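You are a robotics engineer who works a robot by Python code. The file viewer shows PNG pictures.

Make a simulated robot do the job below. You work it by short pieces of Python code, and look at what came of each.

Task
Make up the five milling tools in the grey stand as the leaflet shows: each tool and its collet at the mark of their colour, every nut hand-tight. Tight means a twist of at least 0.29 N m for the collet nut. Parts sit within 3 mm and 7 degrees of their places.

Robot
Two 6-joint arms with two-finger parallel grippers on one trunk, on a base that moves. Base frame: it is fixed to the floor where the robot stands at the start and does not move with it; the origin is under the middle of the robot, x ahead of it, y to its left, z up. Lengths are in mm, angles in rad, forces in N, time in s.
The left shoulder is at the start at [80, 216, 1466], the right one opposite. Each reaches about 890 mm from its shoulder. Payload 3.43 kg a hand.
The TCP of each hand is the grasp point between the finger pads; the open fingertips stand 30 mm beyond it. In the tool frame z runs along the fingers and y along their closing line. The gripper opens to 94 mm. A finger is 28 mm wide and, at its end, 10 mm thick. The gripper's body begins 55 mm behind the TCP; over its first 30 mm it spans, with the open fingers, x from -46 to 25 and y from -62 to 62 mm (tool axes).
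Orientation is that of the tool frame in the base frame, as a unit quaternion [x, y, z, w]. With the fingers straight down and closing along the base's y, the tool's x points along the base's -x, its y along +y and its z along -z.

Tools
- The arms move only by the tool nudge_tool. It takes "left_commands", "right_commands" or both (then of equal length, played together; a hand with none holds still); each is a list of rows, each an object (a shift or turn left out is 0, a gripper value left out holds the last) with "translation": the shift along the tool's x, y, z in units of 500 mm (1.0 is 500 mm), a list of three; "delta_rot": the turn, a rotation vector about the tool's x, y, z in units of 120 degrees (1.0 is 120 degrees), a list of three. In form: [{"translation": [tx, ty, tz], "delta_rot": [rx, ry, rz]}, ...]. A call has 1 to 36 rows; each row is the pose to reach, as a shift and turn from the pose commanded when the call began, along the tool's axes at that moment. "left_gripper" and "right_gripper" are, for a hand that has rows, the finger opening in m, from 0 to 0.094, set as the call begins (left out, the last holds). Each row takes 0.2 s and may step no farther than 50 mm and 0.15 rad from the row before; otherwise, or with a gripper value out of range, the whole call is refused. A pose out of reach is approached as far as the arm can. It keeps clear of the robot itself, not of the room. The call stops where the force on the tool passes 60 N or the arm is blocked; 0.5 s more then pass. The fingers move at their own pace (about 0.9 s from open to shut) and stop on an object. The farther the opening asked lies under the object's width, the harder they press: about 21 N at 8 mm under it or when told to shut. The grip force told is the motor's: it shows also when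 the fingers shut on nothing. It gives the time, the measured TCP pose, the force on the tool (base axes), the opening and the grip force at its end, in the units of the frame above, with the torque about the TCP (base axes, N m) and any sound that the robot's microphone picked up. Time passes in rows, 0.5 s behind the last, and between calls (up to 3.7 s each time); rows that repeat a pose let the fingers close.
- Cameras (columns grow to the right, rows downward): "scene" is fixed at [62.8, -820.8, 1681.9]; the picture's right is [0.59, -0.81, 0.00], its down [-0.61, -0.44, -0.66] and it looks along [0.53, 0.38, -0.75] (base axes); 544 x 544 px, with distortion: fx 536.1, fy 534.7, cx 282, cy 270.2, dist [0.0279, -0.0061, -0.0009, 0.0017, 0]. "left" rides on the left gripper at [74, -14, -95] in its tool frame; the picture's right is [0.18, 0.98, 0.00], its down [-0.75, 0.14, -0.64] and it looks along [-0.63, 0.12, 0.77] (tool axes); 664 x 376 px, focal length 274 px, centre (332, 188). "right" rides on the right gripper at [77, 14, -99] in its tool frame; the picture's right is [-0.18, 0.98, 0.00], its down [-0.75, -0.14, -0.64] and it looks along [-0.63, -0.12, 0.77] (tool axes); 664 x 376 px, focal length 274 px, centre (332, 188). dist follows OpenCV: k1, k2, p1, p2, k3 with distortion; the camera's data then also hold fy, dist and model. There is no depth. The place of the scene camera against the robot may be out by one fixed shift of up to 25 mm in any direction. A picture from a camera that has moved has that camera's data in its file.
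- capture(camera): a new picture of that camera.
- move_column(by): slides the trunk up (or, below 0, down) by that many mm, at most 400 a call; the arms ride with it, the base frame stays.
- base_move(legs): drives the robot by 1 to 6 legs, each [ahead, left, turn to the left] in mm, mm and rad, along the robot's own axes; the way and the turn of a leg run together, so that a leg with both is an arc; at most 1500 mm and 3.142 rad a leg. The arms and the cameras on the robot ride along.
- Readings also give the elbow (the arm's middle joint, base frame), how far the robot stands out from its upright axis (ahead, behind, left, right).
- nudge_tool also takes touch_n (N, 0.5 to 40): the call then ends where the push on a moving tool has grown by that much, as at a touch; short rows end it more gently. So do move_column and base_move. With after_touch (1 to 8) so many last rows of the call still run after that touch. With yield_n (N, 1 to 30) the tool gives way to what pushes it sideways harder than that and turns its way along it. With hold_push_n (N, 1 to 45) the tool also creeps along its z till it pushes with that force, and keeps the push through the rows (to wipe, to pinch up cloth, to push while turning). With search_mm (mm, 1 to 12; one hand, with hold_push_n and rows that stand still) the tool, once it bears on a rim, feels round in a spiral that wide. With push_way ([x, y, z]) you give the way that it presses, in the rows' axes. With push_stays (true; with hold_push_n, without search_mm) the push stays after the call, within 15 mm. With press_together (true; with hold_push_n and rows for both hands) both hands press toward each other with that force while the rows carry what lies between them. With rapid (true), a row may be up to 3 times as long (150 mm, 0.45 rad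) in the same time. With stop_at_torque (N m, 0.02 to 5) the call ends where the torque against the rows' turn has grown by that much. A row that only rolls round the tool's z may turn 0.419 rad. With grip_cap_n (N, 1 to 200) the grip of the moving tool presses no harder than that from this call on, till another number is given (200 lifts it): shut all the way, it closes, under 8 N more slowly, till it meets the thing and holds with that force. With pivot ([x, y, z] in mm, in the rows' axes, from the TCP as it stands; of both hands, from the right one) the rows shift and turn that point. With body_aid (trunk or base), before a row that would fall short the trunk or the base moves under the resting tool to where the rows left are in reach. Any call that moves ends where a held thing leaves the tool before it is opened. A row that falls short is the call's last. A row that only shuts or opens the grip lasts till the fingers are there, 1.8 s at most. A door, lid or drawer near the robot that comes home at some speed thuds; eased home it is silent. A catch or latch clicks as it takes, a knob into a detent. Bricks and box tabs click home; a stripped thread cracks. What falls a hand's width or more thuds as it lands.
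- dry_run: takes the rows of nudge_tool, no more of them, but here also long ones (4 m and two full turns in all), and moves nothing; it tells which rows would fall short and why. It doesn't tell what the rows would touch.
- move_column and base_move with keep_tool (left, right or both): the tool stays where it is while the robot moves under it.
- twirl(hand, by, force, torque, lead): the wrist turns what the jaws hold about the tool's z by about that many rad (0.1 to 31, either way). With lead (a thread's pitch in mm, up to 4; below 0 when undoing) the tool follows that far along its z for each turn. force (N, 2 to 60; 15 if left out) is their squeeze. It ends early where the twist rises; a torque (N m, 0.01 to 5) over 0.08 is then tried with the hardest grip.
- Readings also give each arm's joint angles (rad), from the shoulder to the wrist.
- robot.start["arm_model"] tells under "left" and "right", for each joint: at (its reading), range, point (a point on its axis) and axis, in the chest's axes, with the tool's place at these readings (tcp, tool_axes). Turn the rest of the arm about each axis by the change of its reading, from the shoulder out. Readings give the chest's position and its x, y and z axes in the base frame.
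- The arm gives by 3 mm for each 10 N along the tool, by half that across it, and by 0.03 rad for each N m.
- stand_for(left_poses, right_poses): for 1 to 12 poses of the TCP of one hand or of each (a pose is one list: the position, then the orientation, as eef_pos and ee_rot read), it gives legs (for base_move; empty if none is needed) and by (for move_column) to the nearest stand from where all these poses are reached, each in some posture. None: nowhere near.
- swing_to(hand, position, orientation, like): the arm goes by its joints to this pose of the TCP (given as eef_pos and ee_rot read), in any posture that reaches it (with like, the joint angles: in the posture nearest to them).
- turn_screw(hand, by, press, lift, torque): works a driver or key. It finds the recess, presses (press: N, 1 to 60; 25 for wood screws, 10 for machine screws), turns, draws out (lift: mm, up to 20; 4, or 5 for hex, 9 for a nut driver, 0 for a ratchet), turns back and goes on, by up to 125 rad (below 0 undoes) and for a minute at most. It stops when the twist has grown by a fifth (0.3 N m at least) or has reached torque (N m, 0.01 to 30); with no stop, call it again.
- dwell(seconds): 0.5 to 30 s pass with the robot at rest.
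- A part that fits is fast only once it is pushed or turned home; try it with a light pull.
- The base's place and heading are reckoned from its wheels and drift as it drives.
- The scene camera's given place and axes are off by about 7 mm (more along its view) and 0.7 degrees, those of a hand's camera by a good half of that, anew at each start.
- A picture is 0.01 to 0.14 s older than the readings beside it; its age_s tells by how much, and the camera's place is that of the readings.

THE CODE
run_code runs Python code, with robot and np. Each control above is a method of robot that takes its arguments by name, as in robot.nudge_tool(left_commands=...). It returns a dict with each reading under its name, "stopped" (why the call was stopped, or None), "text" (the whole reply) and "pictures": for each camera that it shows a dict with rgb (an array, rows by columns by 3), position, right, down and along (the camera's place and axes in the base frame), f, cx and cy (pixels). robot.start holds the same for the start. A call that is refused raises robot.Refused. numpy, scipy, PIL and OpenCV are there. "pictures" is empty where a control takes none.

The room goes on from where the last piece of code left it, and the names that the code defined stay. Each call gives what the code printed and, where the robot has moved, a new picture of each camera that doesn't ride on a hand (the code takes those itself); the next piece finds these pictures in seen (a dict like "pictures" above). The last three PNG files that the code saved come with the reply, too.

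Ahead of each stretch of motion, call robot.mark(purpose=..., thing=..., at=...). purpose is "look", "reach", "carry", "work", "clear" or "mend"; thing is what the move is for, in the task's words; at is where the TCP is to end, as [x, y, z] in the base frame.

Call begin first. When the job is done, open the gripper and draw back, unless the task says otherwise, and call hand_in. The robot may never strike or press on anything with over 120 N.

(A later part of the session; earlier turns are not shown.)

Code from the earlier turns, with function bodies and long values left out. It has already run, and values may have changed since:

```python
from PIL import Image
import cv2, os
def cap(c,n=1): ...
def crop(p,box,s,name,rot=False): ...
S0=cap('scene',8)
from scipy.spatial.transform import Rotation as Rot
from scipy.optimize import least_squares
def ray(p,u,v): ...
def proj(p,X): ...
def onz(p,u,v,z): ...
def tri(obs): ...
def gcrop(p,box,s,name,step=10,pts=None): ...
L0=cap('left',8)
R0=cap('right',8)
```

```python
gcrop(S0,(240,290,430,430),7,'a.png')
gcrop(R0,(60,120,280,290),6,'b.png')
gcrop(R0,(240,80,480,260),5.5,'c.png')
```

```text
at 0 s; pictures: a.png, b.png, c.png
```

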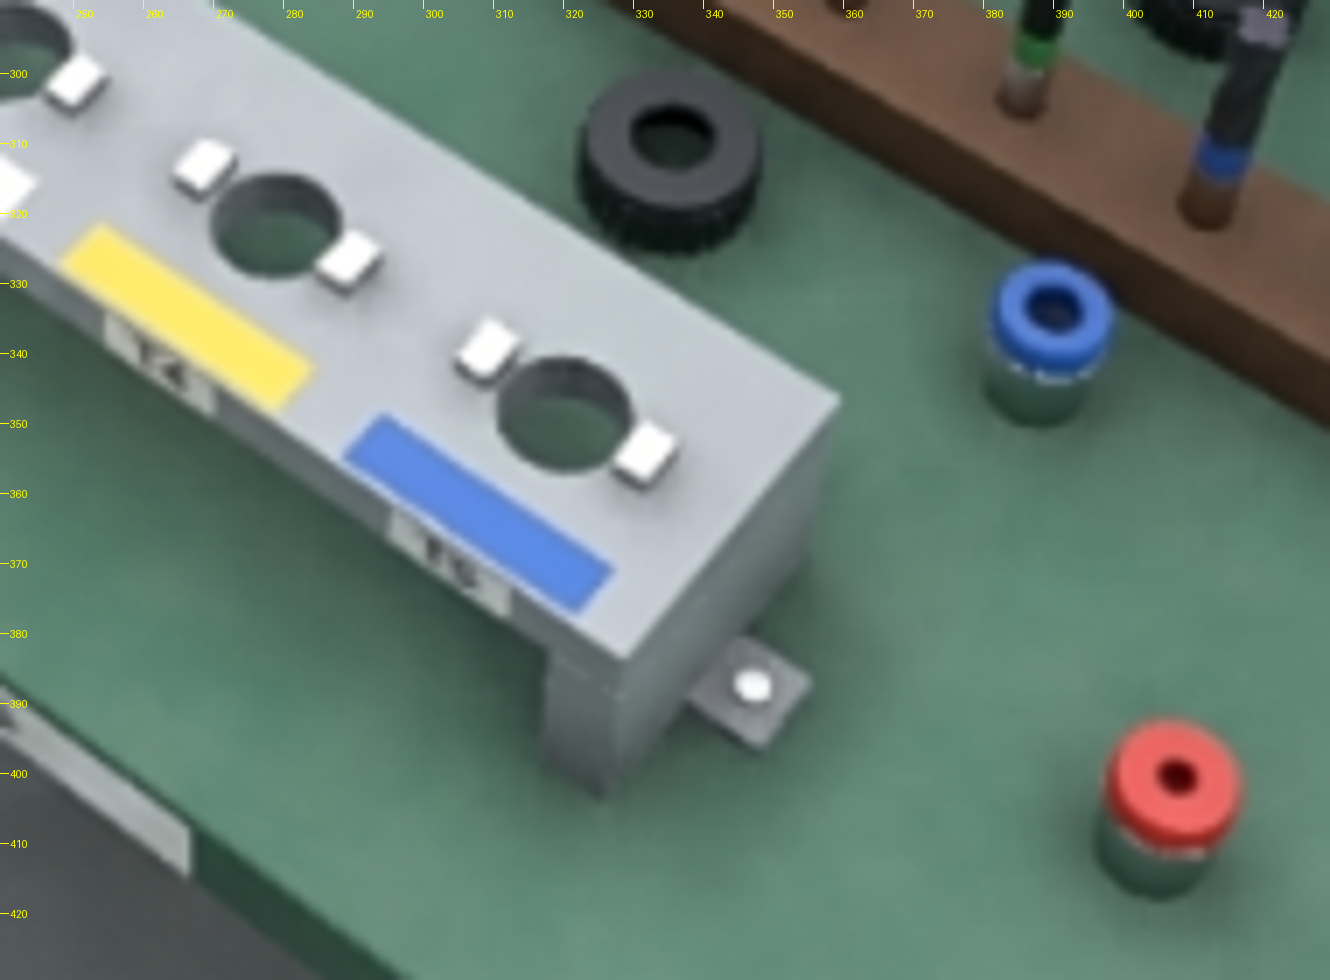

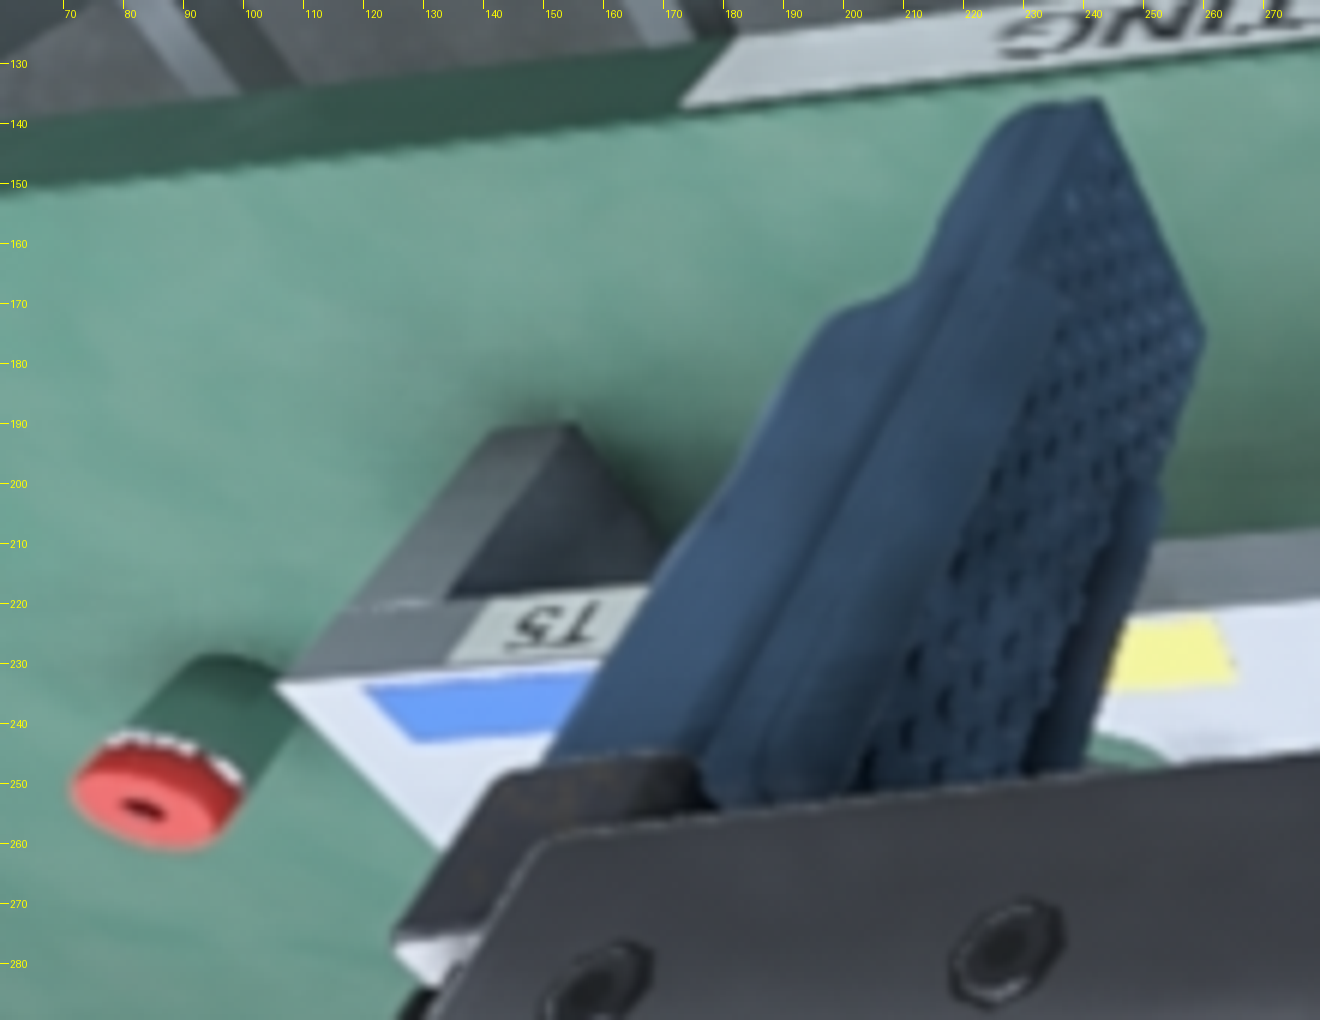

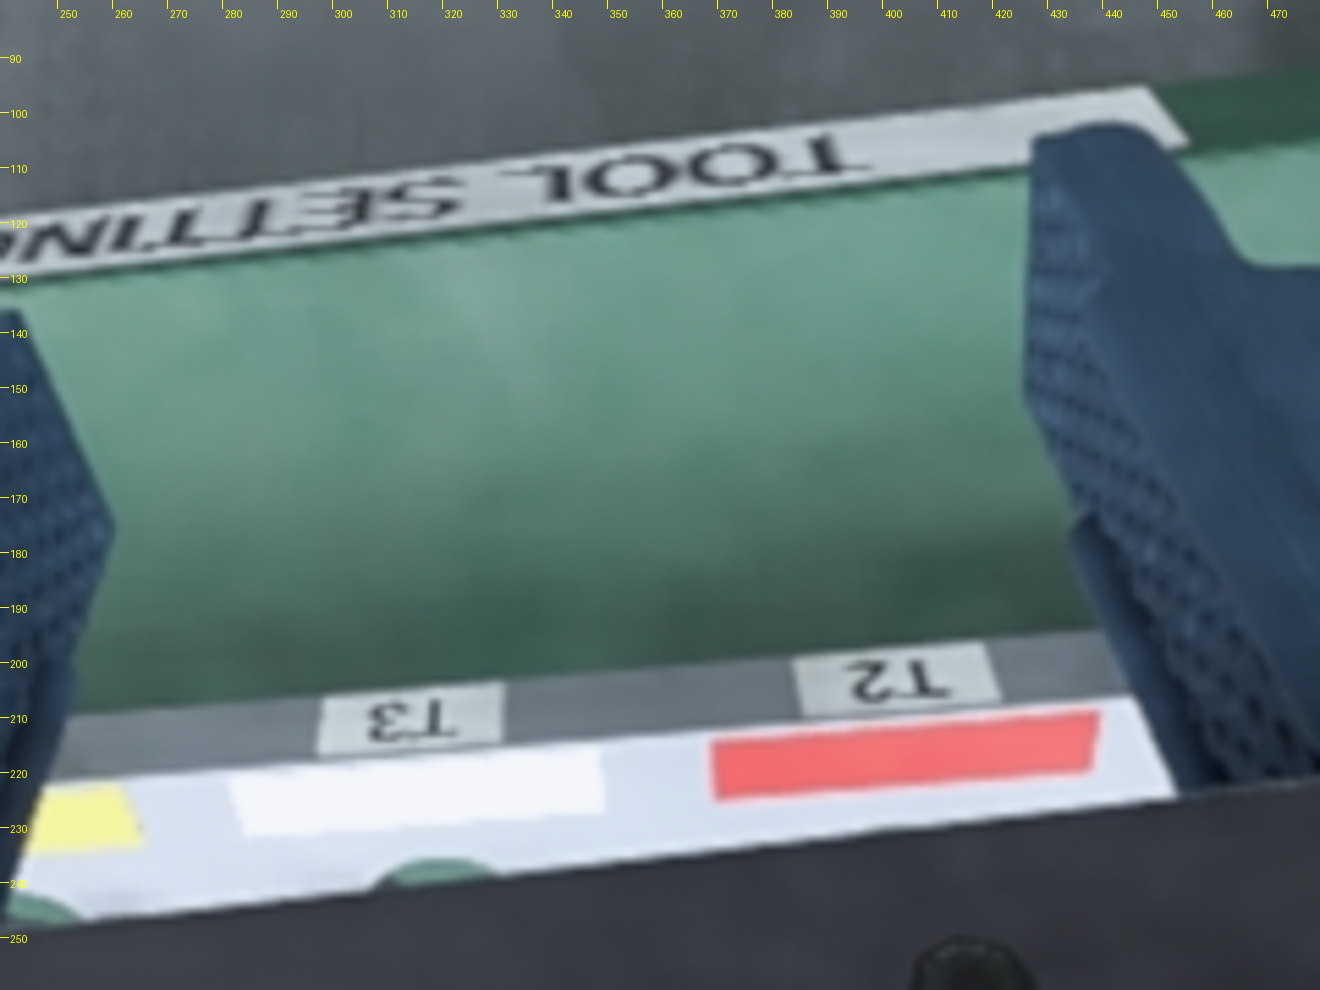

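```python
def px(box,s,x,y): return (box[0]+x/s-.5, box[1]+y/s-.5)
OBS=[]  # (pic key, name, u, v)
def add(key,box,s,d):
    for n,(x,y) in d.items(): OBS.append((key,n)+px(box,s,x,y))
add('S0',(60,60),7,dict(cY=(574,681),cG=(509,831),H1=(781,677),H2=(939,767),bNLt=(661,820),bNLb=(686,935),leafL=(695,535)))
add('S0',(190,160),7,dict(H3=(198,158),H4=(374,257),H5=(561,358),bNRt=(586,602),bFRt=(719,487),bNRb=(588,719),cW=(821,297)))
add('S0',(110,210),7,dict(sFL=(436,130),s1=(439,297),s2=(670,449),s3=(919,610),sRnl=(467,482),sRfl=(507,447),sRfr=(691,571),sRnr=(653,609),sWnl=(707,648),sWfl=(751,609),sWfr=(948,742),sWnr=(910,783),sYnl=(968,824),sYfl=(1010,783),labTL=(253,759),labBL=(263,812)))
add('S0',(240,290),7,dict(s4=(276,226),s5=(564,414),sFR=(841,399),sNR=(624,657),legb=(604,798),sBnr=(576,616),sBfr=(614,570),cR=(1177,776),cB=(1053,308),nC=(672,137),labBR=(191,877),labTR=(190,828)))
add('R0',(60,120),6,dict(cR=(143,808),sNR=(274,685),sBnr=(360,688),sBfr=(415,743),labTR=(679,107),labBR=(738,36),legb=(492,430),sYnl=(1212,617),sYfl=(1239,682)))
add('R0',(240,80),5.5,dict(sRnr=(710,741),sRfr=(714,802),sRnl=(1101,710),sRfl=(1091,771),sWnr=(229,782),sWfr=(246,838),sWnl=(598,749),sWfl=(605,811),labTL=(1190,143),labBL=(1146,85)))
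add('R0',(500,140),5,dict(nA=(567,497),bNLt=(615,712),bNLb=(482,562),H1=(573,965),leafL=(762,803)))
add('L0',(0,60),6,dict(H5=(266,532),H4=(698,611),cW=(696,815),bNRt=(215,207),bNRb=(418,115)))
add('L0',(230,40),6,dict(nA=(616,380),nB=(1103,257),cG=(885,620),cY=(958,886),H1=(445,940),bNLt=(641,707),bNLb=(641,591),leafL=(1010,1131)))
add('L0',(0,0),2,dict(sFL=(381,82)))
st=robot.start
def pose(r,h): return np.array(r[h+'_eef_pos'],float),Rot.from_quat(r[h+'_ee_rot'])
PIC={'S0':(S0,'scene',None),'L0':(L0,'left',pose(st,'left')),'R0':(R0,'right',pose(st,'right'))}
def corr(p,c):
    # c: shift (3) and turn (3) in camera axes
    A=np.stack([p['right'],p['down'],p['along']],1)
    U,_,Vt=np.linalg.svd(A);A=U@Vt
    q=dict(p);q['position']=p['position']+A@c[:3]
    B=A@Rot.from_rotvec(c[3:6]).as_matrix();q['right'],q['down'],q['along']=B.T
    return q
# finger tips (tool coords sx,sy,outer)
FING=[('S0','left',(1,-1,1),px((60,60),7,450,677)),('S0','left',(-1,-1,1),px((60,60),7,522,628)),('S0','left',(1,1,0),px((60,60),7,172,543)),('S0','left',(-1,1,0),px((60,60),7,249,500)),
('S0','right',(1,-1,1),px((110,210),7,455,968)),('S0','right',(-1,-1,1),px((110,210),7,545,885)),('S0','right',(1,1,0),px((110,210),7,115,747)),
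('R0','right',(1,-1,0),px((60,120),6,1100,97)),('R0','right',(-1,-1,0),px((60,120),6,1207,337)),('R0','right',(1,1,0),px((240,80),5.5,1032,136)),('R0','right',(-1,1,0),px((240,80),5.5,1023,395)),
('L0','left',(1,1,0),px((230,40),6,1135,637)),('L0','left',(-1,1,0),px((230,40),6,1038,855))]
for k,h,(sx,sy,o),uv in FING:
    t,R=pose(st,h);X=t+R.apply([14*sx,sy*(47+7*o),30]);print(k,h,sx,sy,proj(PIC[k][0],X)[0],np.array(uv))
def group(n):
    if n[0]=='s':return 'stand'
    if n[0]=='H':return 'H'
    if n[0]=='c':return 'c'
    if n[0]=='n':return 'n'
    if n in('bNLb','bNRb','legb'):return 'table'
    if n in('bNLt','bNRt','bFRt'):return 'block'
    return None
def bundle(OBS,PIC,FING,verbose=True):
    names=sorted({o[1] for o in OBS}); G=sorted({group(n) for n in names}-{None})
    z0=dict(stand=930,H=965,c=900,n=890,table=870,block=915)
    X0=[]
    for n in names:
        o=[o for o in OBS if o[1]==n][0]; X0.append(onz(PIC[o[0]][0],o[2],o[3],z0.get(group(n),870)))
    x0=np.r_[np.zeros(18),[14,30,7],[z0.get(g,900) for g in G],np.ravel(X0)]
    ci={'scene':0,'left':6,'right':12}
    def f(x):
        Q={k:corr(p,x[ci[c]:ci[c]+6]) for k,(p,c,_) in PIC.items()}
        X=x[21+len(G):].reshape(-1,3);r=[]
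        for k,n,u,v in OBS: r+=list((proj(Q[k],X[names.index(n)])[0]-(u,v))/0.5)
        for k,h,(sx,sy,o),uv in FING:
            t,R=pose(st,h);r+=list((proj(Q[k],t+R.apply([x[18]*sx,sy*(47+x[20]*o),x[19]]))[0]-uv)/(1.0 if k=='S0' else 1.5))
        for i,n in enumerate(names):
            if group(n): r.append((X[i,2]-x[21+G.index(group(n))])/0.3)
        r+=list(x[0:3]/15)+list(x[3:6]/0.01)+list(x[6:9]/2.5)+list(x[9:12]/0.005)+list(x[12:15]/2.5)+list(x[15:18]/0.005)
        r+=[(x[18]-13.5)/1,(x[19]-30)/0.7,(x[20]-7)/2]
        return np.array(r)
    s=least_squares(f,x0,loss='soft_l1',x_scale='jac');x=s.x
    X=dict(zip(names,x[21+len(G):].reshape(-1,3)))
    C={c:x[i:i+6] for c,i in ci.items()}
    if verbose:
        for c in C: print(c,C[c][:3],np.degrees(C[c][3:]))
        print(x[18:21],dict(zip(G,x[21:21+len(G)].round(1))))
        r=f(x)
        for i,o in enumerate(OBS):
            if np.hypot(*r[2*i:2*i+2])>1.5: print('res',o[:2],r[2*i:2*i+2]*.5)
        print(r[2*len(OBS):2*len(OBS)+2*len(FING)])
    return X,C
X,C=bundle(OBS,PIC,FING)
for n in X: print(n,X[n])
```

```text
S0 left 1 -1 [133.9  165.83] [123.79 156.21]
S0 left -1 -1 [144.77 158.28] [134.07 149.21]
S0 left 1 1 [ 96.69 146.63] [ 84.07 137.07]
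S0 left -1 1 [107.71 139.62] [ 95.07 130.93]
S0 right 1 -1 [184.58 358.26] [174.5  347.79]
S0 right -1 -1 [196.76 345.79] [187.36 335.93]
S0 right 1 1 [138.17 326.85] [125.93 316.21]
R0 right 1 -1 [239.56 136.74] [242.83 135.67]
R0 right -1 -1 [258.24 177.76] [260.67 175.67]
R0 right 1 1 [420.49 105.51] [427.14 104.23]
R0 right -1 1 [419.45 153.16] [425.5  151.32]
L0 left 1 1 [431.08 131.72] [418.67 145.67]
L0 left -1 1 [411.06 174.79] [402.5 182. ]
scene [ 7.79 19.03  3.81] [-0.01  0.64  0.42]
left [  1.91  -3.94 -12.9 ] [ 0.07  0.04 -0.09]
right [-1.09  0.29  2.34] [-0.11 -0.41 -0.31]
[13.45 29.93  9.98] {'H': np.float64(941.9), 'block': np.float64(889.6), 'c': np.float64(873.9), 'n': np.float64(860.8), 'stand': np.float64(908.5), 'table': np.float64(839.1)}
[-0.73 -0.02 -0.45 -0.25  0.21 -0.24 -0.06 -0.79  0.55  0.07 -0.49 -0.07  0.81  0.02  0.06 -0.18  0.1  -0.07 -0.07  0.04 -0.15 -0.09  0.07 -0.5  -0.25 -0.03]
H1 [706.67 -83.16 941.91]
H2 [ 702.83 -152.87  941.88]
H3 [ 699.41 -222.52  941.88]
H4 [ 694.57 -292.63  941.87]
H5 [ 690.81 -362.5   941.87]
bFRt [ 718.24 -399.37  889.61]
bNLb [677.91 -47.6  839.13]
bNLt [677.59 -48.17 889.58]
bNRb [ 657.83 -394.59  839.09]
bNRt [ 657.92 -394.94  889.63]
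cB [ 613.3  -681.64  873.85]
cG [655.55   2.76 873.87]
cR [ 512.8  -765.58  873.85]
cW [ 820.91 -368.21  873.83]
cY [725.84  42.97 873.86]
labBL [ 401.43 -277.98  814.04]
labBR [ 386.18 -574.99  808.65]
labTL [ 404.76 -276.    833.8 ]
labTR [ 386.83 -575.09  834.42]
leafL [840.9  103.   844.31]
legb [ 448.15 -653.09  839.09]
nA [617.83 -65.03 860.78]
nB [575.12  25.01 860.78]
nC [ 613.02 -570.24  860.78]
s1 [ 516.28 -256.32  908.48]
s2 [ 510.67 -344.4   908.48]
s3 [ 505.77 -432.22  908.48]
s4 [ 500.07 -520.29  908.48]
s5 [ 494.84 -607.78  908.48]
sBfr [ 466.16 -639.52  908.45]
sBnr [ 450.69 -638.97  908.47]
sFL [ 564.37 -209.84  908.44]
sFR [ 536.5  -659.35  908.48]
sNR [ 447.54 -653.65  908.48]
sRfl [ 485.96 -309.07  908.49]
sRfr [ 482.19 -376.6   908.53]
sRnl [ 470.6  -308.35  908.47]
sRnr [ 466.5  -375.94  908.46]
sWfl [ 481.33 -396.83  908.5 ]
sWfr [ 476.97 -464.68  908.55]
sWnl [ 464.92 -395.73  908.49]
sWnr [ 461.77 -463.55  908.46]
sYfl [ 475.83 -484.36  908.51]
sYnl [ 459.51 -483.37  908.47]
at 0 s; pictures: none, as the robot has not moved
```

```python
Sc=corr(S0,C['scene'])
def height(p,uv,xy):
    o,d=ray(p,*uv); t=((np.array(xy[:2])-o[:2])@d[:2])/(d[:2]@d[:2]); return o+t*d
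b=((300,220),6)
pb=onz(Sc,*px(*b,872,840),839.1); pt=height(Sc,px(*b,880,790),pb); print(pb,pt)
pb=onz(Sc,*px(*b,110,388),839.1); pt2=height(Sc,px(*b,110,338),pb); print(pb,pt2)
zt=(pt[2]+pt2[2])/2
for n,base,band,tip in [('R',(220,338),(227,286),(238,180)),('Y',(366,421),(374,372),(390,271)),('G',(515,507),(528,462),(552,360)),('B',(674,598),(686,555),(722,441)),('W',(843,693),(860,652),(901,537))]:
    q=onz(Sc,*px(*b,*base),zt);print(n,q,height(Sc,px(*b,*band),q),height(Sc,px(*b,*tip),q))
print('nD',onz(Sc,*px(*b,366,191),860.8),'nE',onz(Sc,*px(*b,692,375),860.8))
print('leaf R',onz(Sc,*px((190,160),7,680,318),839.1),'leaf L',onz(Sc,*px((60,60),7,697,540),839.1),'back',onz(Sc,*px((190,160),7,1011,32),839.1))
gcrop(S0,(310,230,470,370),8,'a.png')
def qdown(yaw):  # fingers down, tool x along -x turned by yaw
    return Rot.from_euler('z',yaw)*Rot.from_quat([0,1,0,0])
def P7(x,y,z,yaw=0): return [float(x),float(y),float(z)]+list(map(float,qdown(yaw).as_quat()))
try:
    print(robot.stand_for(right_poses=[P7(821,-368,890),P7(513,-766,890),P7(691,-362,960),P7(495,-608,1000),P7(516,-256,1000)],left_poses=[P7(726,43,890),P7(500,-520,1000),P7(516,-256,1000)])['text'])
except Exception as e: print(e)
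```

```text
[ 644.06 -780.64  839.1 ] [ 643.72 -777.17  863.81]
[ 660.97 -501.78  839.1 ] [ 660.3  -500.57  864.69]
R [ 681.44 -529.82  864.25] [ 681.52 -529.99  890.12] [ 681.23 -529.4   939.83]
Y [ 678.38 -586.27  864.25] [ 678.27 -586.02  888.73] [ 678.02 -585.38  936.5 ]
G [ 674.91 -641.58  864.25] [ 675.09 -642.13  887.28] [ 674.99 -641.84  936.06]
B [ 671.63 -697.74  864.25] [ 671.54 -697.3   886.07] [ 671.53 -697.27  941.09]
W [ 668.87 -754.3   864.25] [ 668.89 -754.46  885.69] [ 668.73 -753.23  941.12]
nD [ 769.86 -534.76  860.8 ] nE [ 759.09 -662.14  860.8 ]
leaf R [ 818.84 -316.19  839.1 ] leaf L [843.56 105.75 839.1 ] back [1009.56 -326.01  839.1 ]
legs: None
by: None
at 0 s; pictures: scene, a.png
```

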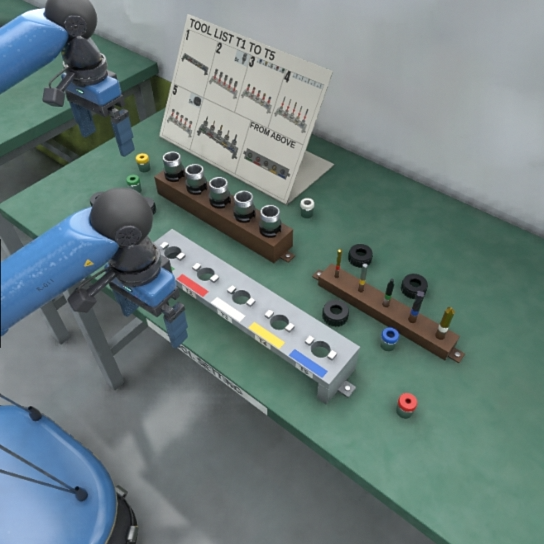

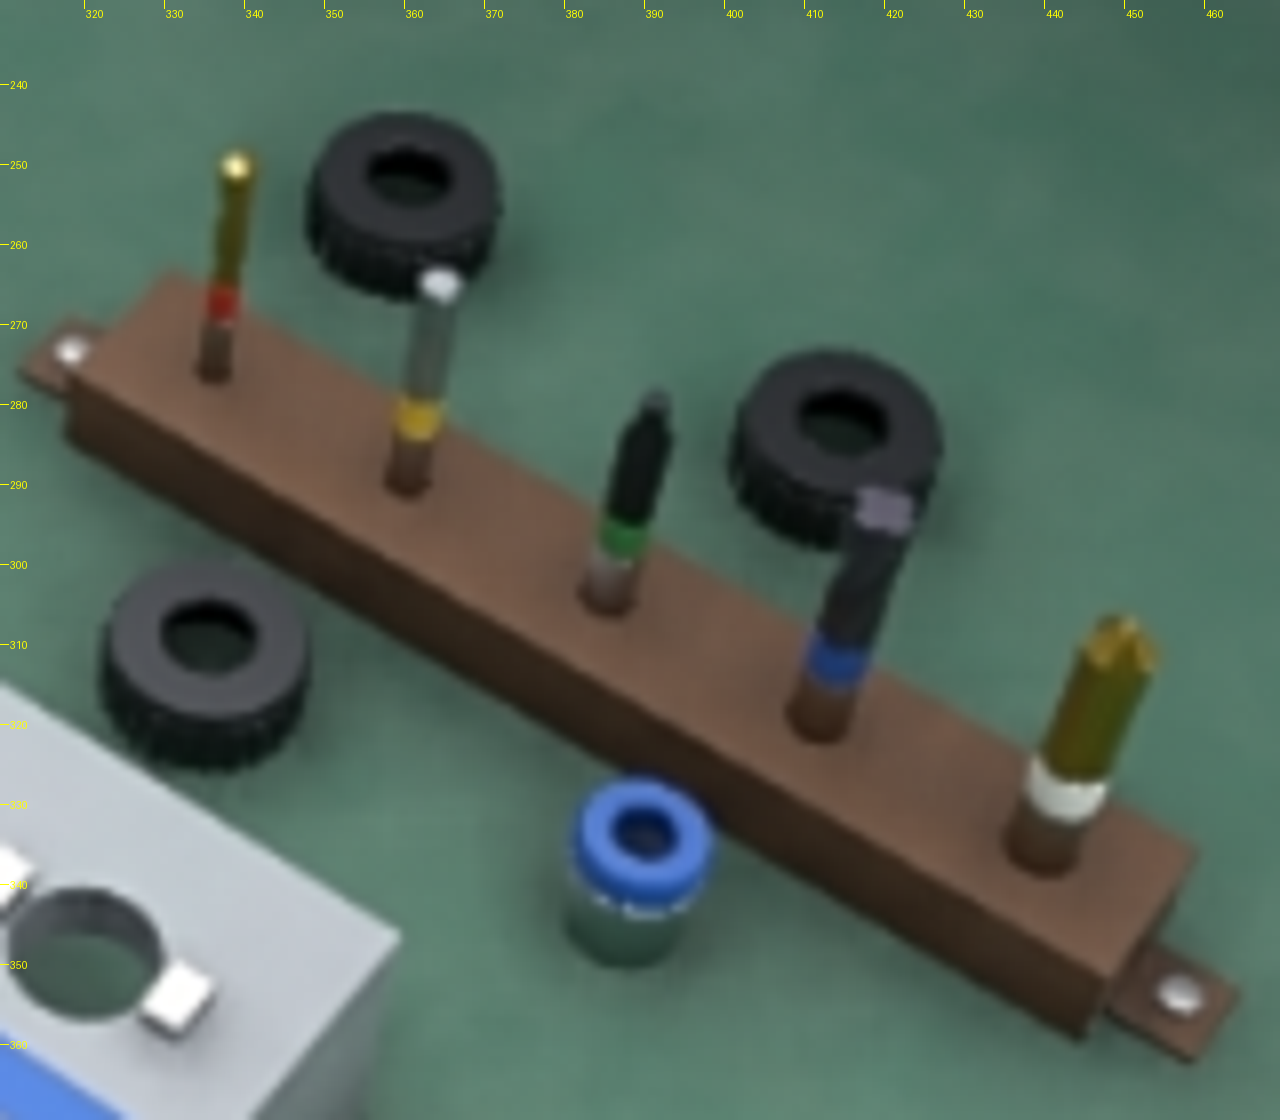

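```python
def sf(**k):
    try: print(robot.stand_for(**k)['text'].replace('\n',' '))
    except Exception as e: print('ERR',e)
sf(right_poses=[P7(821,-368,890)])
sf(right_poses=[P7(821,-368,890),P7(821,-368,1000),P7(506,-432,1010)])
sf(right_poses=[P7(770,-535,875),P7(759,-662,875),P7(516,-256,1070),P7(511,-344,1070)])
sf(right_poses=[P7(770,-535,875),P7(759,-662,875),P7(495,-608,1070),P7(500,-520,1070)])
sf(right_poses=[P7(707,-83,950),P7(707,-83,1010),P7(691,-362,950),P7(495,-608,1020),P7(516,-256,1020)])
sf(left_poses=[P7(707,-83,950),P7(707,-83,1010),P7(691,-362,950),P7(495,-608,1020),P7(516,-256,1020)])
AM=st['arm_model']
def fk(h,q):
    m=AM[h];R=np.eye(3);t=np.zeros(3);pts=[]
    for i in range(7):
        a=np.array(m['axis'][i]);p=np.array(m['point'][i]);pts.append(R@p+t)
        if np.linalg.norm(a)<.1: continue
        Ri=Rot.from_rotvec(a/np.linalg.norm(a)*(q[i]-m['at'][i])).as_matrix()
        t=t+R@(p-Ri@p);R=R@Ri
    return R@np.array(m['tcp'])+t,R@np.array(m['tool_axes']).T,pts
def ik(h,p,Rm,q0=None):
    m=AM[h];idx=[0,1,3,4,5,6];q0=np.array(m['at'] if q0 is None else q0,float)
    lo=np.array([m['range'][i][0] for i in idx]);hi=np.array([m['range'][i][1] for i in idx])
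    def f(x):
        q=np.zeros(7);q[idx]=x;a,b,_=fk(h,q)
        return np.r_[a-p,300*Rot.from_matrix(b@Rm.T).as_rotvec()]
    s=least_squares(f,np.clip(q0[idx],lo+1e-3,hi-1e-3),bounds=(lo,hi));q=np.zeros(7);q[idx]=s.x
    return q,np.linalg.norm(s.fun)
for r in range(280,700,30):
    zs=[z for z in range(-780,-180,10) if ik('right',np.array([80+r,-216,z]),qdown(0).as_matrix())[1]<1]
    print(r,(min(zs),max(zs)) if zs else None)
```

```text
legs: [[225.0, -75.0, 0.0], [0.0, 0.0, 0.262]] by: -100.0
legs: [[225.0, -300.0, 0.0], [0.0, 0.0, 0.262]] by: 0.0
legs: None by: None
legs: None by: None
legs: None by: None
legs: None by: None
280 (-780, -470)
310 (-780, -470)
340 (-780, -470)
370 (-780, -470)
400 (-760, -460)
430 (-730, -450)
460 (-710, -440)
490 (-680, -420)
520 (-650, -400)
550 (-610, -380)
580 (-560, -340)
610 (-510, -300)
640 (-440, -250)
670 (-340, -190)
at 0 s; pictures: scene
```

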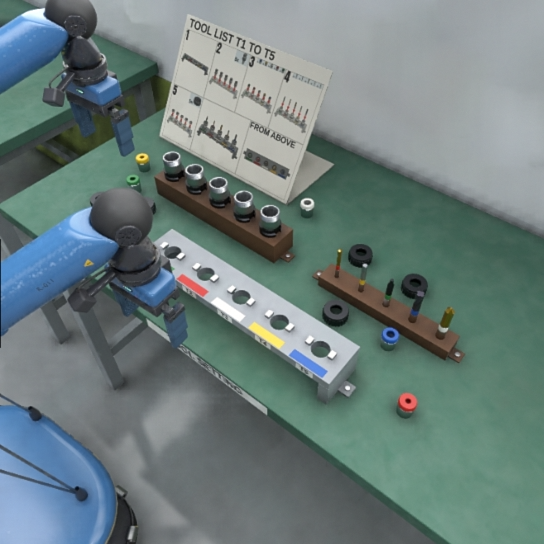

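```python
Lc=corr(L0,C['left']);Rc=corr(R0,C['right'])
print('leg',onz(Sc,117,386,0),'leg2',onz(Sc,62,341,0),'table corner',onz(Sc,0,204,839), onz(Sc,155,114,839))
print('R legs',onz(Rc,170,47,0),onz(Rc,95,58,0),onz(Rc,503,8,0))
print('bench2 corner', tri([(Sc,156,63),(Lc,500,252)]), onz(Sc,156,63,839), onz(Sc,0,145,839))
for uv,yb,xb in [((332.5,71),-316.2,818.8),((187.3,14),105.7,843.6)]:
    o,d=ray(Sc,*uv);n=np.array([0.06,0.998,0]);t=((np.array([xb,yb,839])-o)@n)/(d@n);print('leaf top',o+t*d)
print('base rim',onz(Sc,135,520,200),onz(Sc,60,420,300))
sf(right_poses=[P7(707,-83,942),P7(691,-362,942),P7(495,-608,960),P7(516,-256,960),P7(511,-344,960),P7(770,-535,875),P7(759,-662,875),P7(821,-368,890)])
```

```text
leg [484.78 156.12   0.  ] leg2 [498.89 458.29   0.  ] table corner [443.07 217.08 839.  ] [913.8  187.67 839.  ]
R legs [  408.53 -1017.24     0.  ] [  391.38 -1318.72     0.  ] [503.66 154.48   0.  ]
bench2 corner (array([ 637.56,  -44.18, 1137.25]), [np.float64(86.66655253342648), np.float64(86.66655253342654)]) [1117.5  378.8  839. ] [581.81 407.16 839.  ]
leaf top [ 966.01 -325.05 1102.75]
leaf top [ 994.48   96.63 1100.5 ]
base rim [ 191.26 -285.18  200.  ] [247.85  27.41 300.  ]
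legs: None by: None
at 0 s; pictures: scene
```

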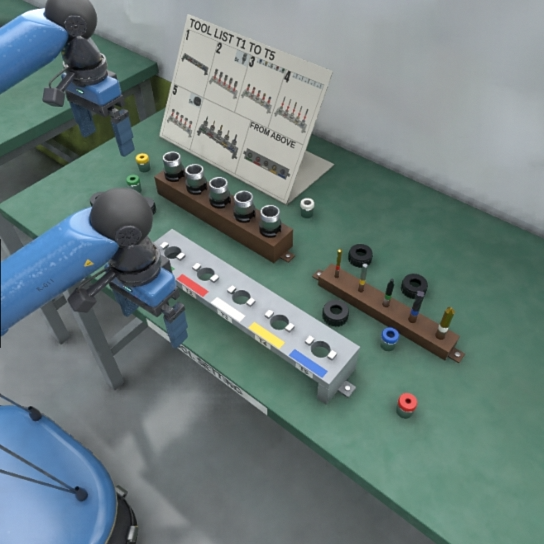

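```python
def rows_from(t0,R0_,poses):
    out=[]
    for t,R in poses:
        out.append({'translation':[float(v) for v in R0_.inv().apply(np.array(t)-t0)/500],'delta_rot':[float(v) for v in (R0_.inv()*R).as_rotvec()/np.radians(120)]})
    return out
YAW=-0.06
def test(bx,by,hd,dz,pts):
    t0,Rr=pose(st,'right')
    for n,p in pts:
        q=Rot.from_euler('z',-hd).apply(np.array(p,float)-[bx,by,dz])
        r=robot.dry_run(right_commands=rows_from(t0,Rr,[(q,qdown(YAW-hd))]))
        print(n,q,r['text'].replace('\n',' ')[:330])
test(140,-187,0.3,35,[('s1',(516,-256,1025)),('s2',(511,-344,1025)),('s2hi',(511,-344,1060)),('s3',(506,-432,960)),('s5',(495,-608,1025)),('H1',(707,-83,942)),('cW',(821,-368,892)),('cY',(726,43,892)),('cG',(655,3,892)),('nE',(759,-662,872)),('nD',(770,-535,872)),('nB',(575,25,872))])
```

```text
s1 [ 338.82 -177.03  990.  ] every row is in reach
s2 [ 308.03 -259.63  990.  ] every row is in reach
s2hi [ 308.03 -259.63 1025.  ] right hand would fall short: row 1 (row 1: joint 5 at its end (1 is at the shoulder); short by 113.0 mm and 0.297 rad; no clear posture reaches the last pose from here; it does with the base 71.0 mm ahead and -71.0 to the left; it does with the tool turned by [0.105, -0.244, 0.0] rad about the base axes; with body_aid the robot 
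s3 [ 277.25 -342.22  925.  ] right hand would fall short: row 1 (row 1: the arm would meet the robot's body; short by 20.0 mm and 0.052 rad; no clear posture reaches the last pose from here; it does with the base 0.0 mm ahead and 100.0 to the left; it does with the tool turned by [-0.244, 0.087, 0.0] rad about the base axes; with body_aid the robot looks fo
s5 [ 214.73 -507.11  990.  ] every row is in reach
H1 [572.41 -68.2  907.  ] right hand would fall short: row 1 (row 1: the arm would meet the other arm; short by 106.0 mm and 0.105 rad; no clear posture reaches the last pose from here; it does with the base 100.0 mm ahead and 0.0 to the left; it does with the tool turned by [0.209, -0.471, 0.0] rad about the base axes; with body_aid the robot looks for 
cW [ 597.09 -374.17  857.  ] every row is in reach
cY [627.8   46.55 857.  ] right hand would fall short: row 1 (row 1: the arm would meet the other arm; short by 227.0 mm and 0.157 rad; no clear posture reaches the last pose from here; it does with the base 200.0 mm ahead and 0.0 to the left; with body_aid the robot looks for a place from which the rows are in reach)
cG [548.15  29.32 857.  ] right hand would fall short: row 1 (row 1: the arm would meet the other arm; short by 87.0 mm and 0.07 rad; another posture of the arm reaches the last pose; with body_aid the robot looks for a place from which the rows are in reach)
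nE [ 450.98 -636.71  837.  ] right hand would fall short: row 1 (row 1: the arm is stretched; short by 22.0 mm and 0.017 rad; the last pose is in reach with the trunk moved by -150.0 mm; with body_aid the robot looks for a place from which the rows are in reach)
nD [ 499.02 -518.63  837.  ] every row is in reach
nB [478.22  73.98 837.  ] every row is in reach
at 0 s; pictures: scene
```

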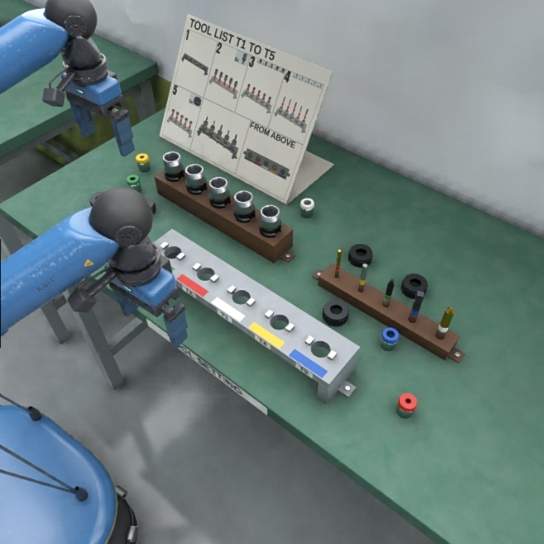

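```python
def ok(q,yaw=0,tilt=0):
    t0,Rr=pose(st,'right')
    r=robot.dry_run(right_commands=rows_from(t0,Rr,[(np.array(q,float),qdown(yaw)*Rot.from_euler('y',tilt))]))
    return 'every row' in r['text'],r['text']
for z in [900,925,955,990]:
    for a in [-60,-45,-30,-15,0,15]:
        s=''
        for r in [220,245,270,295,320,345]:
            s+= '.' if ok([80+r*np.cos(np.radians(a)),-216+r*np.sin(np.radians(a)),z])[0] else 'X'
        print(z,a,s)
for z in [1000,1005,1010,1015,1020,1030,1040]:
    print(z,ok([380,-300,z])[1][:110])
for z in [837,857]:
  for r in [520,535,550,565]:
    print(z,r,ok([80+r*.866,-216-r*.5,z])[1][:110])
```

```text
900 -60 XXX...
900 -45 XX....
900 -30 X.....
900 -15 ......
900 0 ......
900 15 ......
925 -60 XXX...
925 -45 XX....
925 -30 X.....
925 -15 ......
925 0 ......
925 15 ......
955 -60 XX....
955 -45 XX....
955 -30 X.....
955 -15 ......
955 0 ......
955 15 ......
990 -60 XX....
990 -45 XX....
990 -30 X.....
990 -15 ......
990 0 ......
990 15 ......
1000 every row is in reach
1005 right hand would fall short: row 1 (row 1: joint 5 at its end (1 is at the shoulder); short by 47.0 mm and 0.0
1010 right hand would fall short: row 1 (row 1: joint 5 at its end (1 is at the shoulder); short by 71.0 mm and 0.0
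1015 right hand would fall short: row 1 (row 1: joint 5 at its end (1 is at the shoulder); short by 72.0 mm and 0.0
1020 right hand would fall short: row 1 (row 1: joint 5 at its end (1 is at the shoulder); short by 84.0 mm and 0.0
1030 right hand would fall short: row 1 (row 1: joint 5 at its end (1 is at the shoulder); short by 87.0 mm and 0.0
1040 right hand would fall short: row 1 (row 1: joint 5 at its end (1 is at the shoulder); short by 92.0 mm and 0.0
837 520 every row is in reach
837 535 every row is in reach
837 550 right hand would fall short: row 1 (row 1: the arm is stretched; short by 15.0 mm and 0.0 rad; the last pose i
837 565 right hand would fall short: row 1 (row 1: the arm is stretched; short by 26.0 mm and 0.0 rad; the last pose i
857 520 every row is in reach
857 535 every row is in reach
857 550 every row is in reach
857 565 right hand would fall short: row 1 (row 1: the arm is stretched; short by 14.0 mm and 0.0 rad; the last pose i
at 0 s; pictures: scene
```

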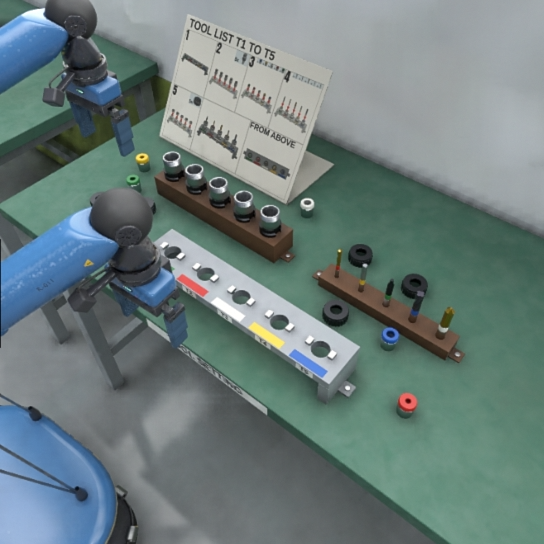

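```python
LOG=[]
def show(r,h=None):
    LOG.append(r)
    global last; last=r
    s=f"t={r['t']} stopped={r['stopped']} chest={r.get('chest position')}"
    for k in (['left','right'] if h is None else [h]):
        t,R=pose(r,k); e=(R*qdown(0).inv()).as_rotvec()
        s+=f"\n {k}: {t} rot(deg){np.degrees(e)} F{r[k+'_wrist_force']} T{r[k+'_ft_torque']} gap {r[k+'_finger_gap']} grip {r[k+'_grasp_force']}"
    known=('t:','left_','right_','trunk travel','robot x','stands out','chest')
    ex=[l for l in r['text'].split('\n') if l and not l.startswith(known)]
    if ex: s+='\n  '+' | '.join(ex)
    print(s); return r
robot.mark(purpose='reach',thing='tool holders',at=[720,-402,1120])
show(robot.move_column(by=32))
r=show(robot.base_move(legs=[[155,-327,0]]))
print(r['text'])
L1=cap('left',6);R1=cap('right',6);S1=cap('scene',6)
PIC['L1']=(L1,'left',pose(r,'left'));PIC['R1']=(R1,'right',pose(r,'right'));PIC['S1']=(S1,'scene',None); st1=r
gcrop(L1,(0,0,664,376),2,'a.png',50);gcrop(R1,(0,0,664,376),2,'b.png',50)
```

```text
t=1.1 stopped=None chest=[0.6, -0.2, 1497.5]
 left: [ 566.7  -76.2 1120.7] rot(deg)[-0.11  0.    0.11] F[-0.5, 0.0, 0.0] T[-0.02, 0.01, -0.01] gap 94.0 grip 0.1
 right: [ 347.3 -388.6 1029.6] rot(deg)[-0.11 -0.11  0.  ] F[0.0, -0.4, -0.4] T[0.01, -0.02, 0.0] gap 93.8 grip 0.1
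t=3.6 stopped=None chest=[152.9, -325.7, 1496.9]
 left: [ 721.2 -403.1 1120.2] rot(deg)[-0.23 -0.11  0.11] F[0.2, 0.3, 0.5] T[-0.02, 0.02, 0.02] gap 94.0 grip 0.0
 right: [ 499.3 -715.4 1032.6] rot(deg)[-0.23 -0.23  0.  ] F[-0.4, 0.2, -0.6] T[0.0, -0.01, -0.02] gap 93.8 grip 0.1
t: 3.6
left_eef_pos: [721.2, -403.1, 1120.2]
left_ee_rot: [-0.001, 1.0, -0.002, 0.001]
left_wrist_force: [0.2, 0.3, 0.5]
left_ft_torque: [-0.02, 0.02, 0.02]
left_finger_gap: 94.0
left_grasp_force: 0.0
left_joint angles: [-0.539, 0.688, 0.0, 1.265, 0.0, -1.955, 0.541]
left_elbow: [458.4, -247.0, 1241.2]
right_eef_pos: [499.3, -715.4, 1032.6]
right_ee_rot: [0.0, 1.0, -0.002, 0.002]
right_wrist_force: [-0.4, 0.2, -0.6]
right_ft_torque: [0.0, -0.01, -0.02]
right_finger_gap: 93.8
right_grasp_force: 0.1
right_joint angles: [0.574, -0.065, 0.0, 2.077, 0.0, -2.009, -0.574]
right_elbow: [243.6, -553.8, 1132.3]
trunk travel left (down, up): [-829.0, 11.0]
robot x, y, heading: [154.8, -330.3, -0.005]
stands out: [618.0, 380.0, 360.0, 448.0]
chest position: [152.9, -325.7, 1496.9]
chest axes: [[1.0, 0.0007, 0.001], [-0.0007, 1.0, -0.0021], [-0.001, 0.0021, 1.0]]
at 4 s; pictures: scene, a.png, b.png
```

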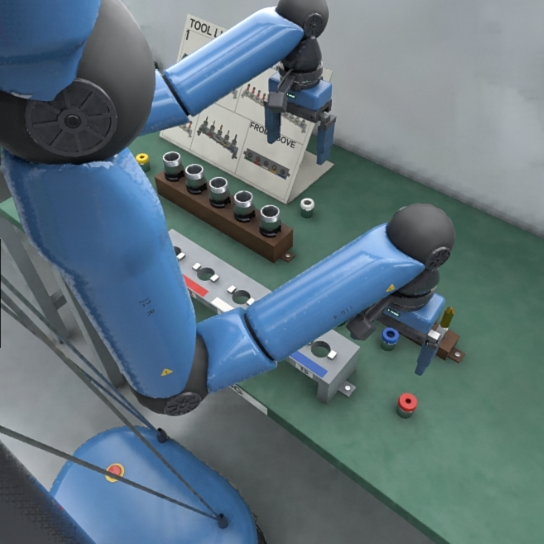

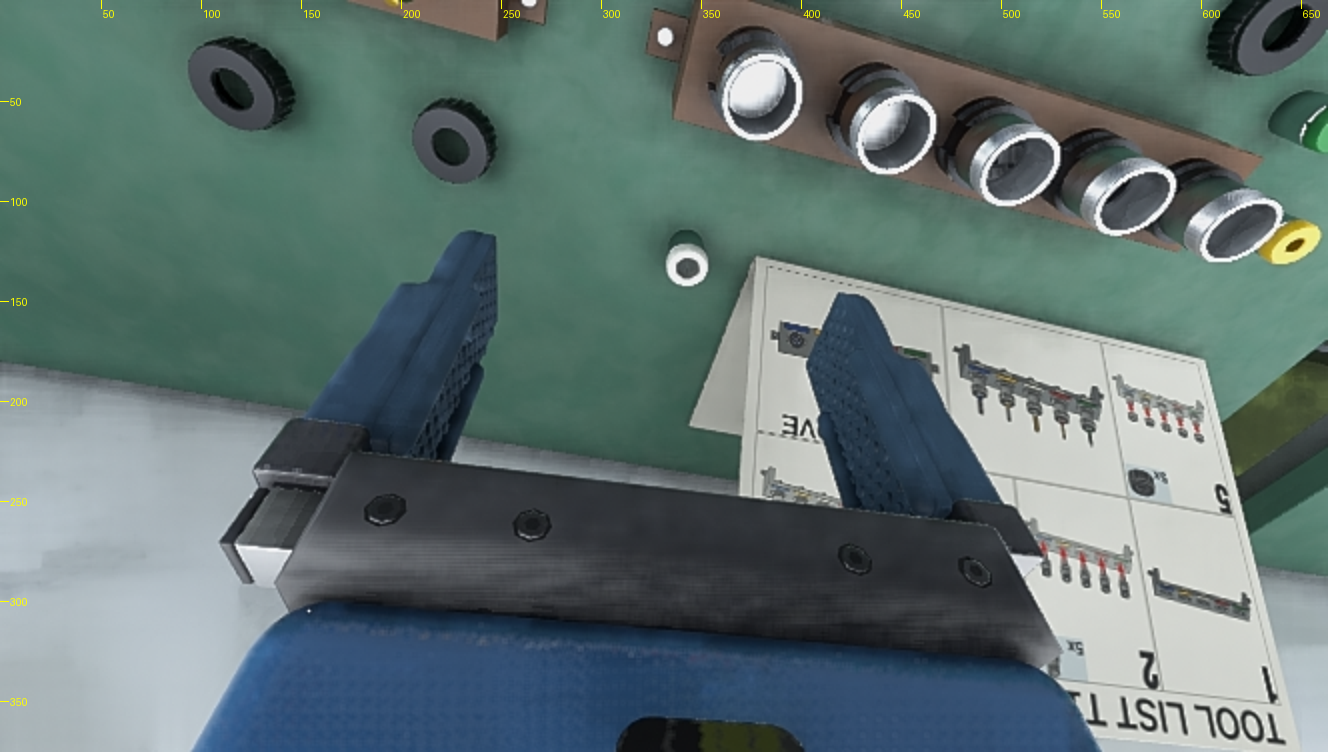

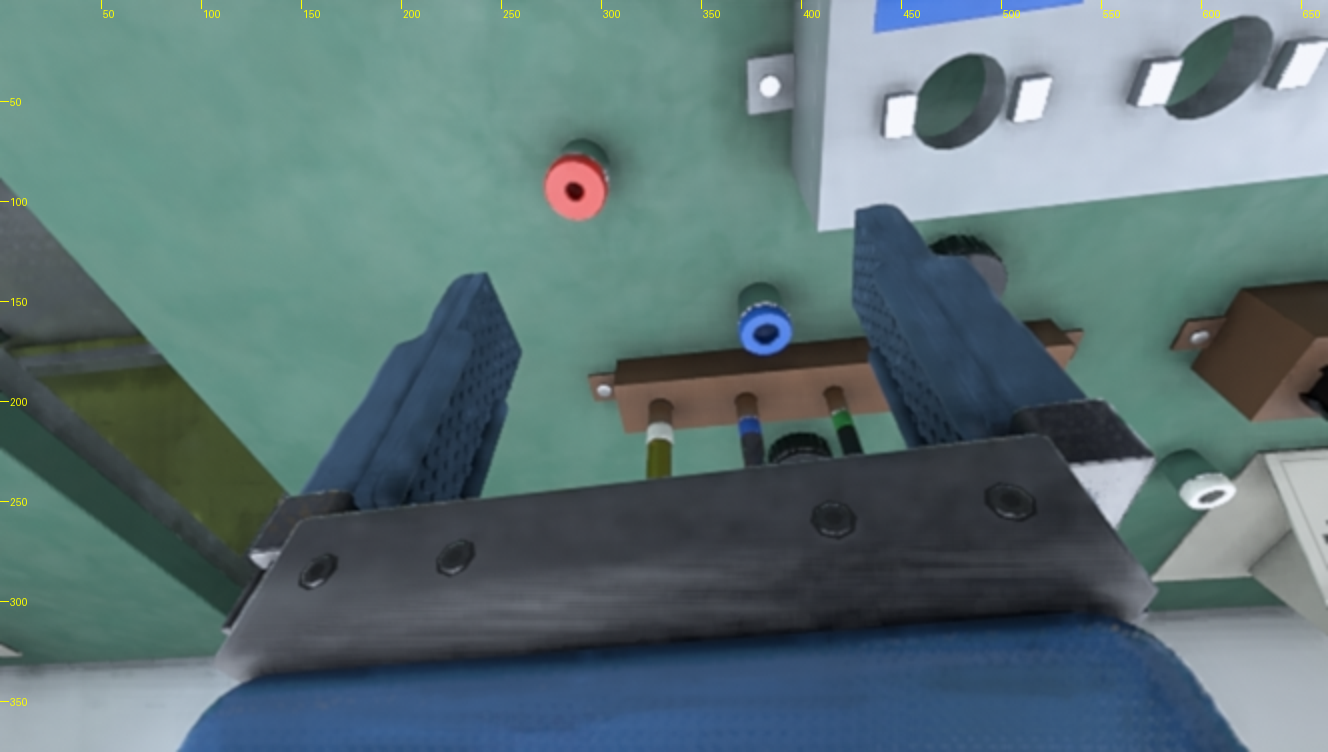

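```python
gcrop(L1,(310,0,550,150),5.5,'a.png')
gcrop(L1,(520,0,664,200),6,'b.png')
crop(L1,(460,150,664,376),5.5,'c.png',rot=True)
```

```text
at 4 s; pictures: a.png, b.png, c.png
```

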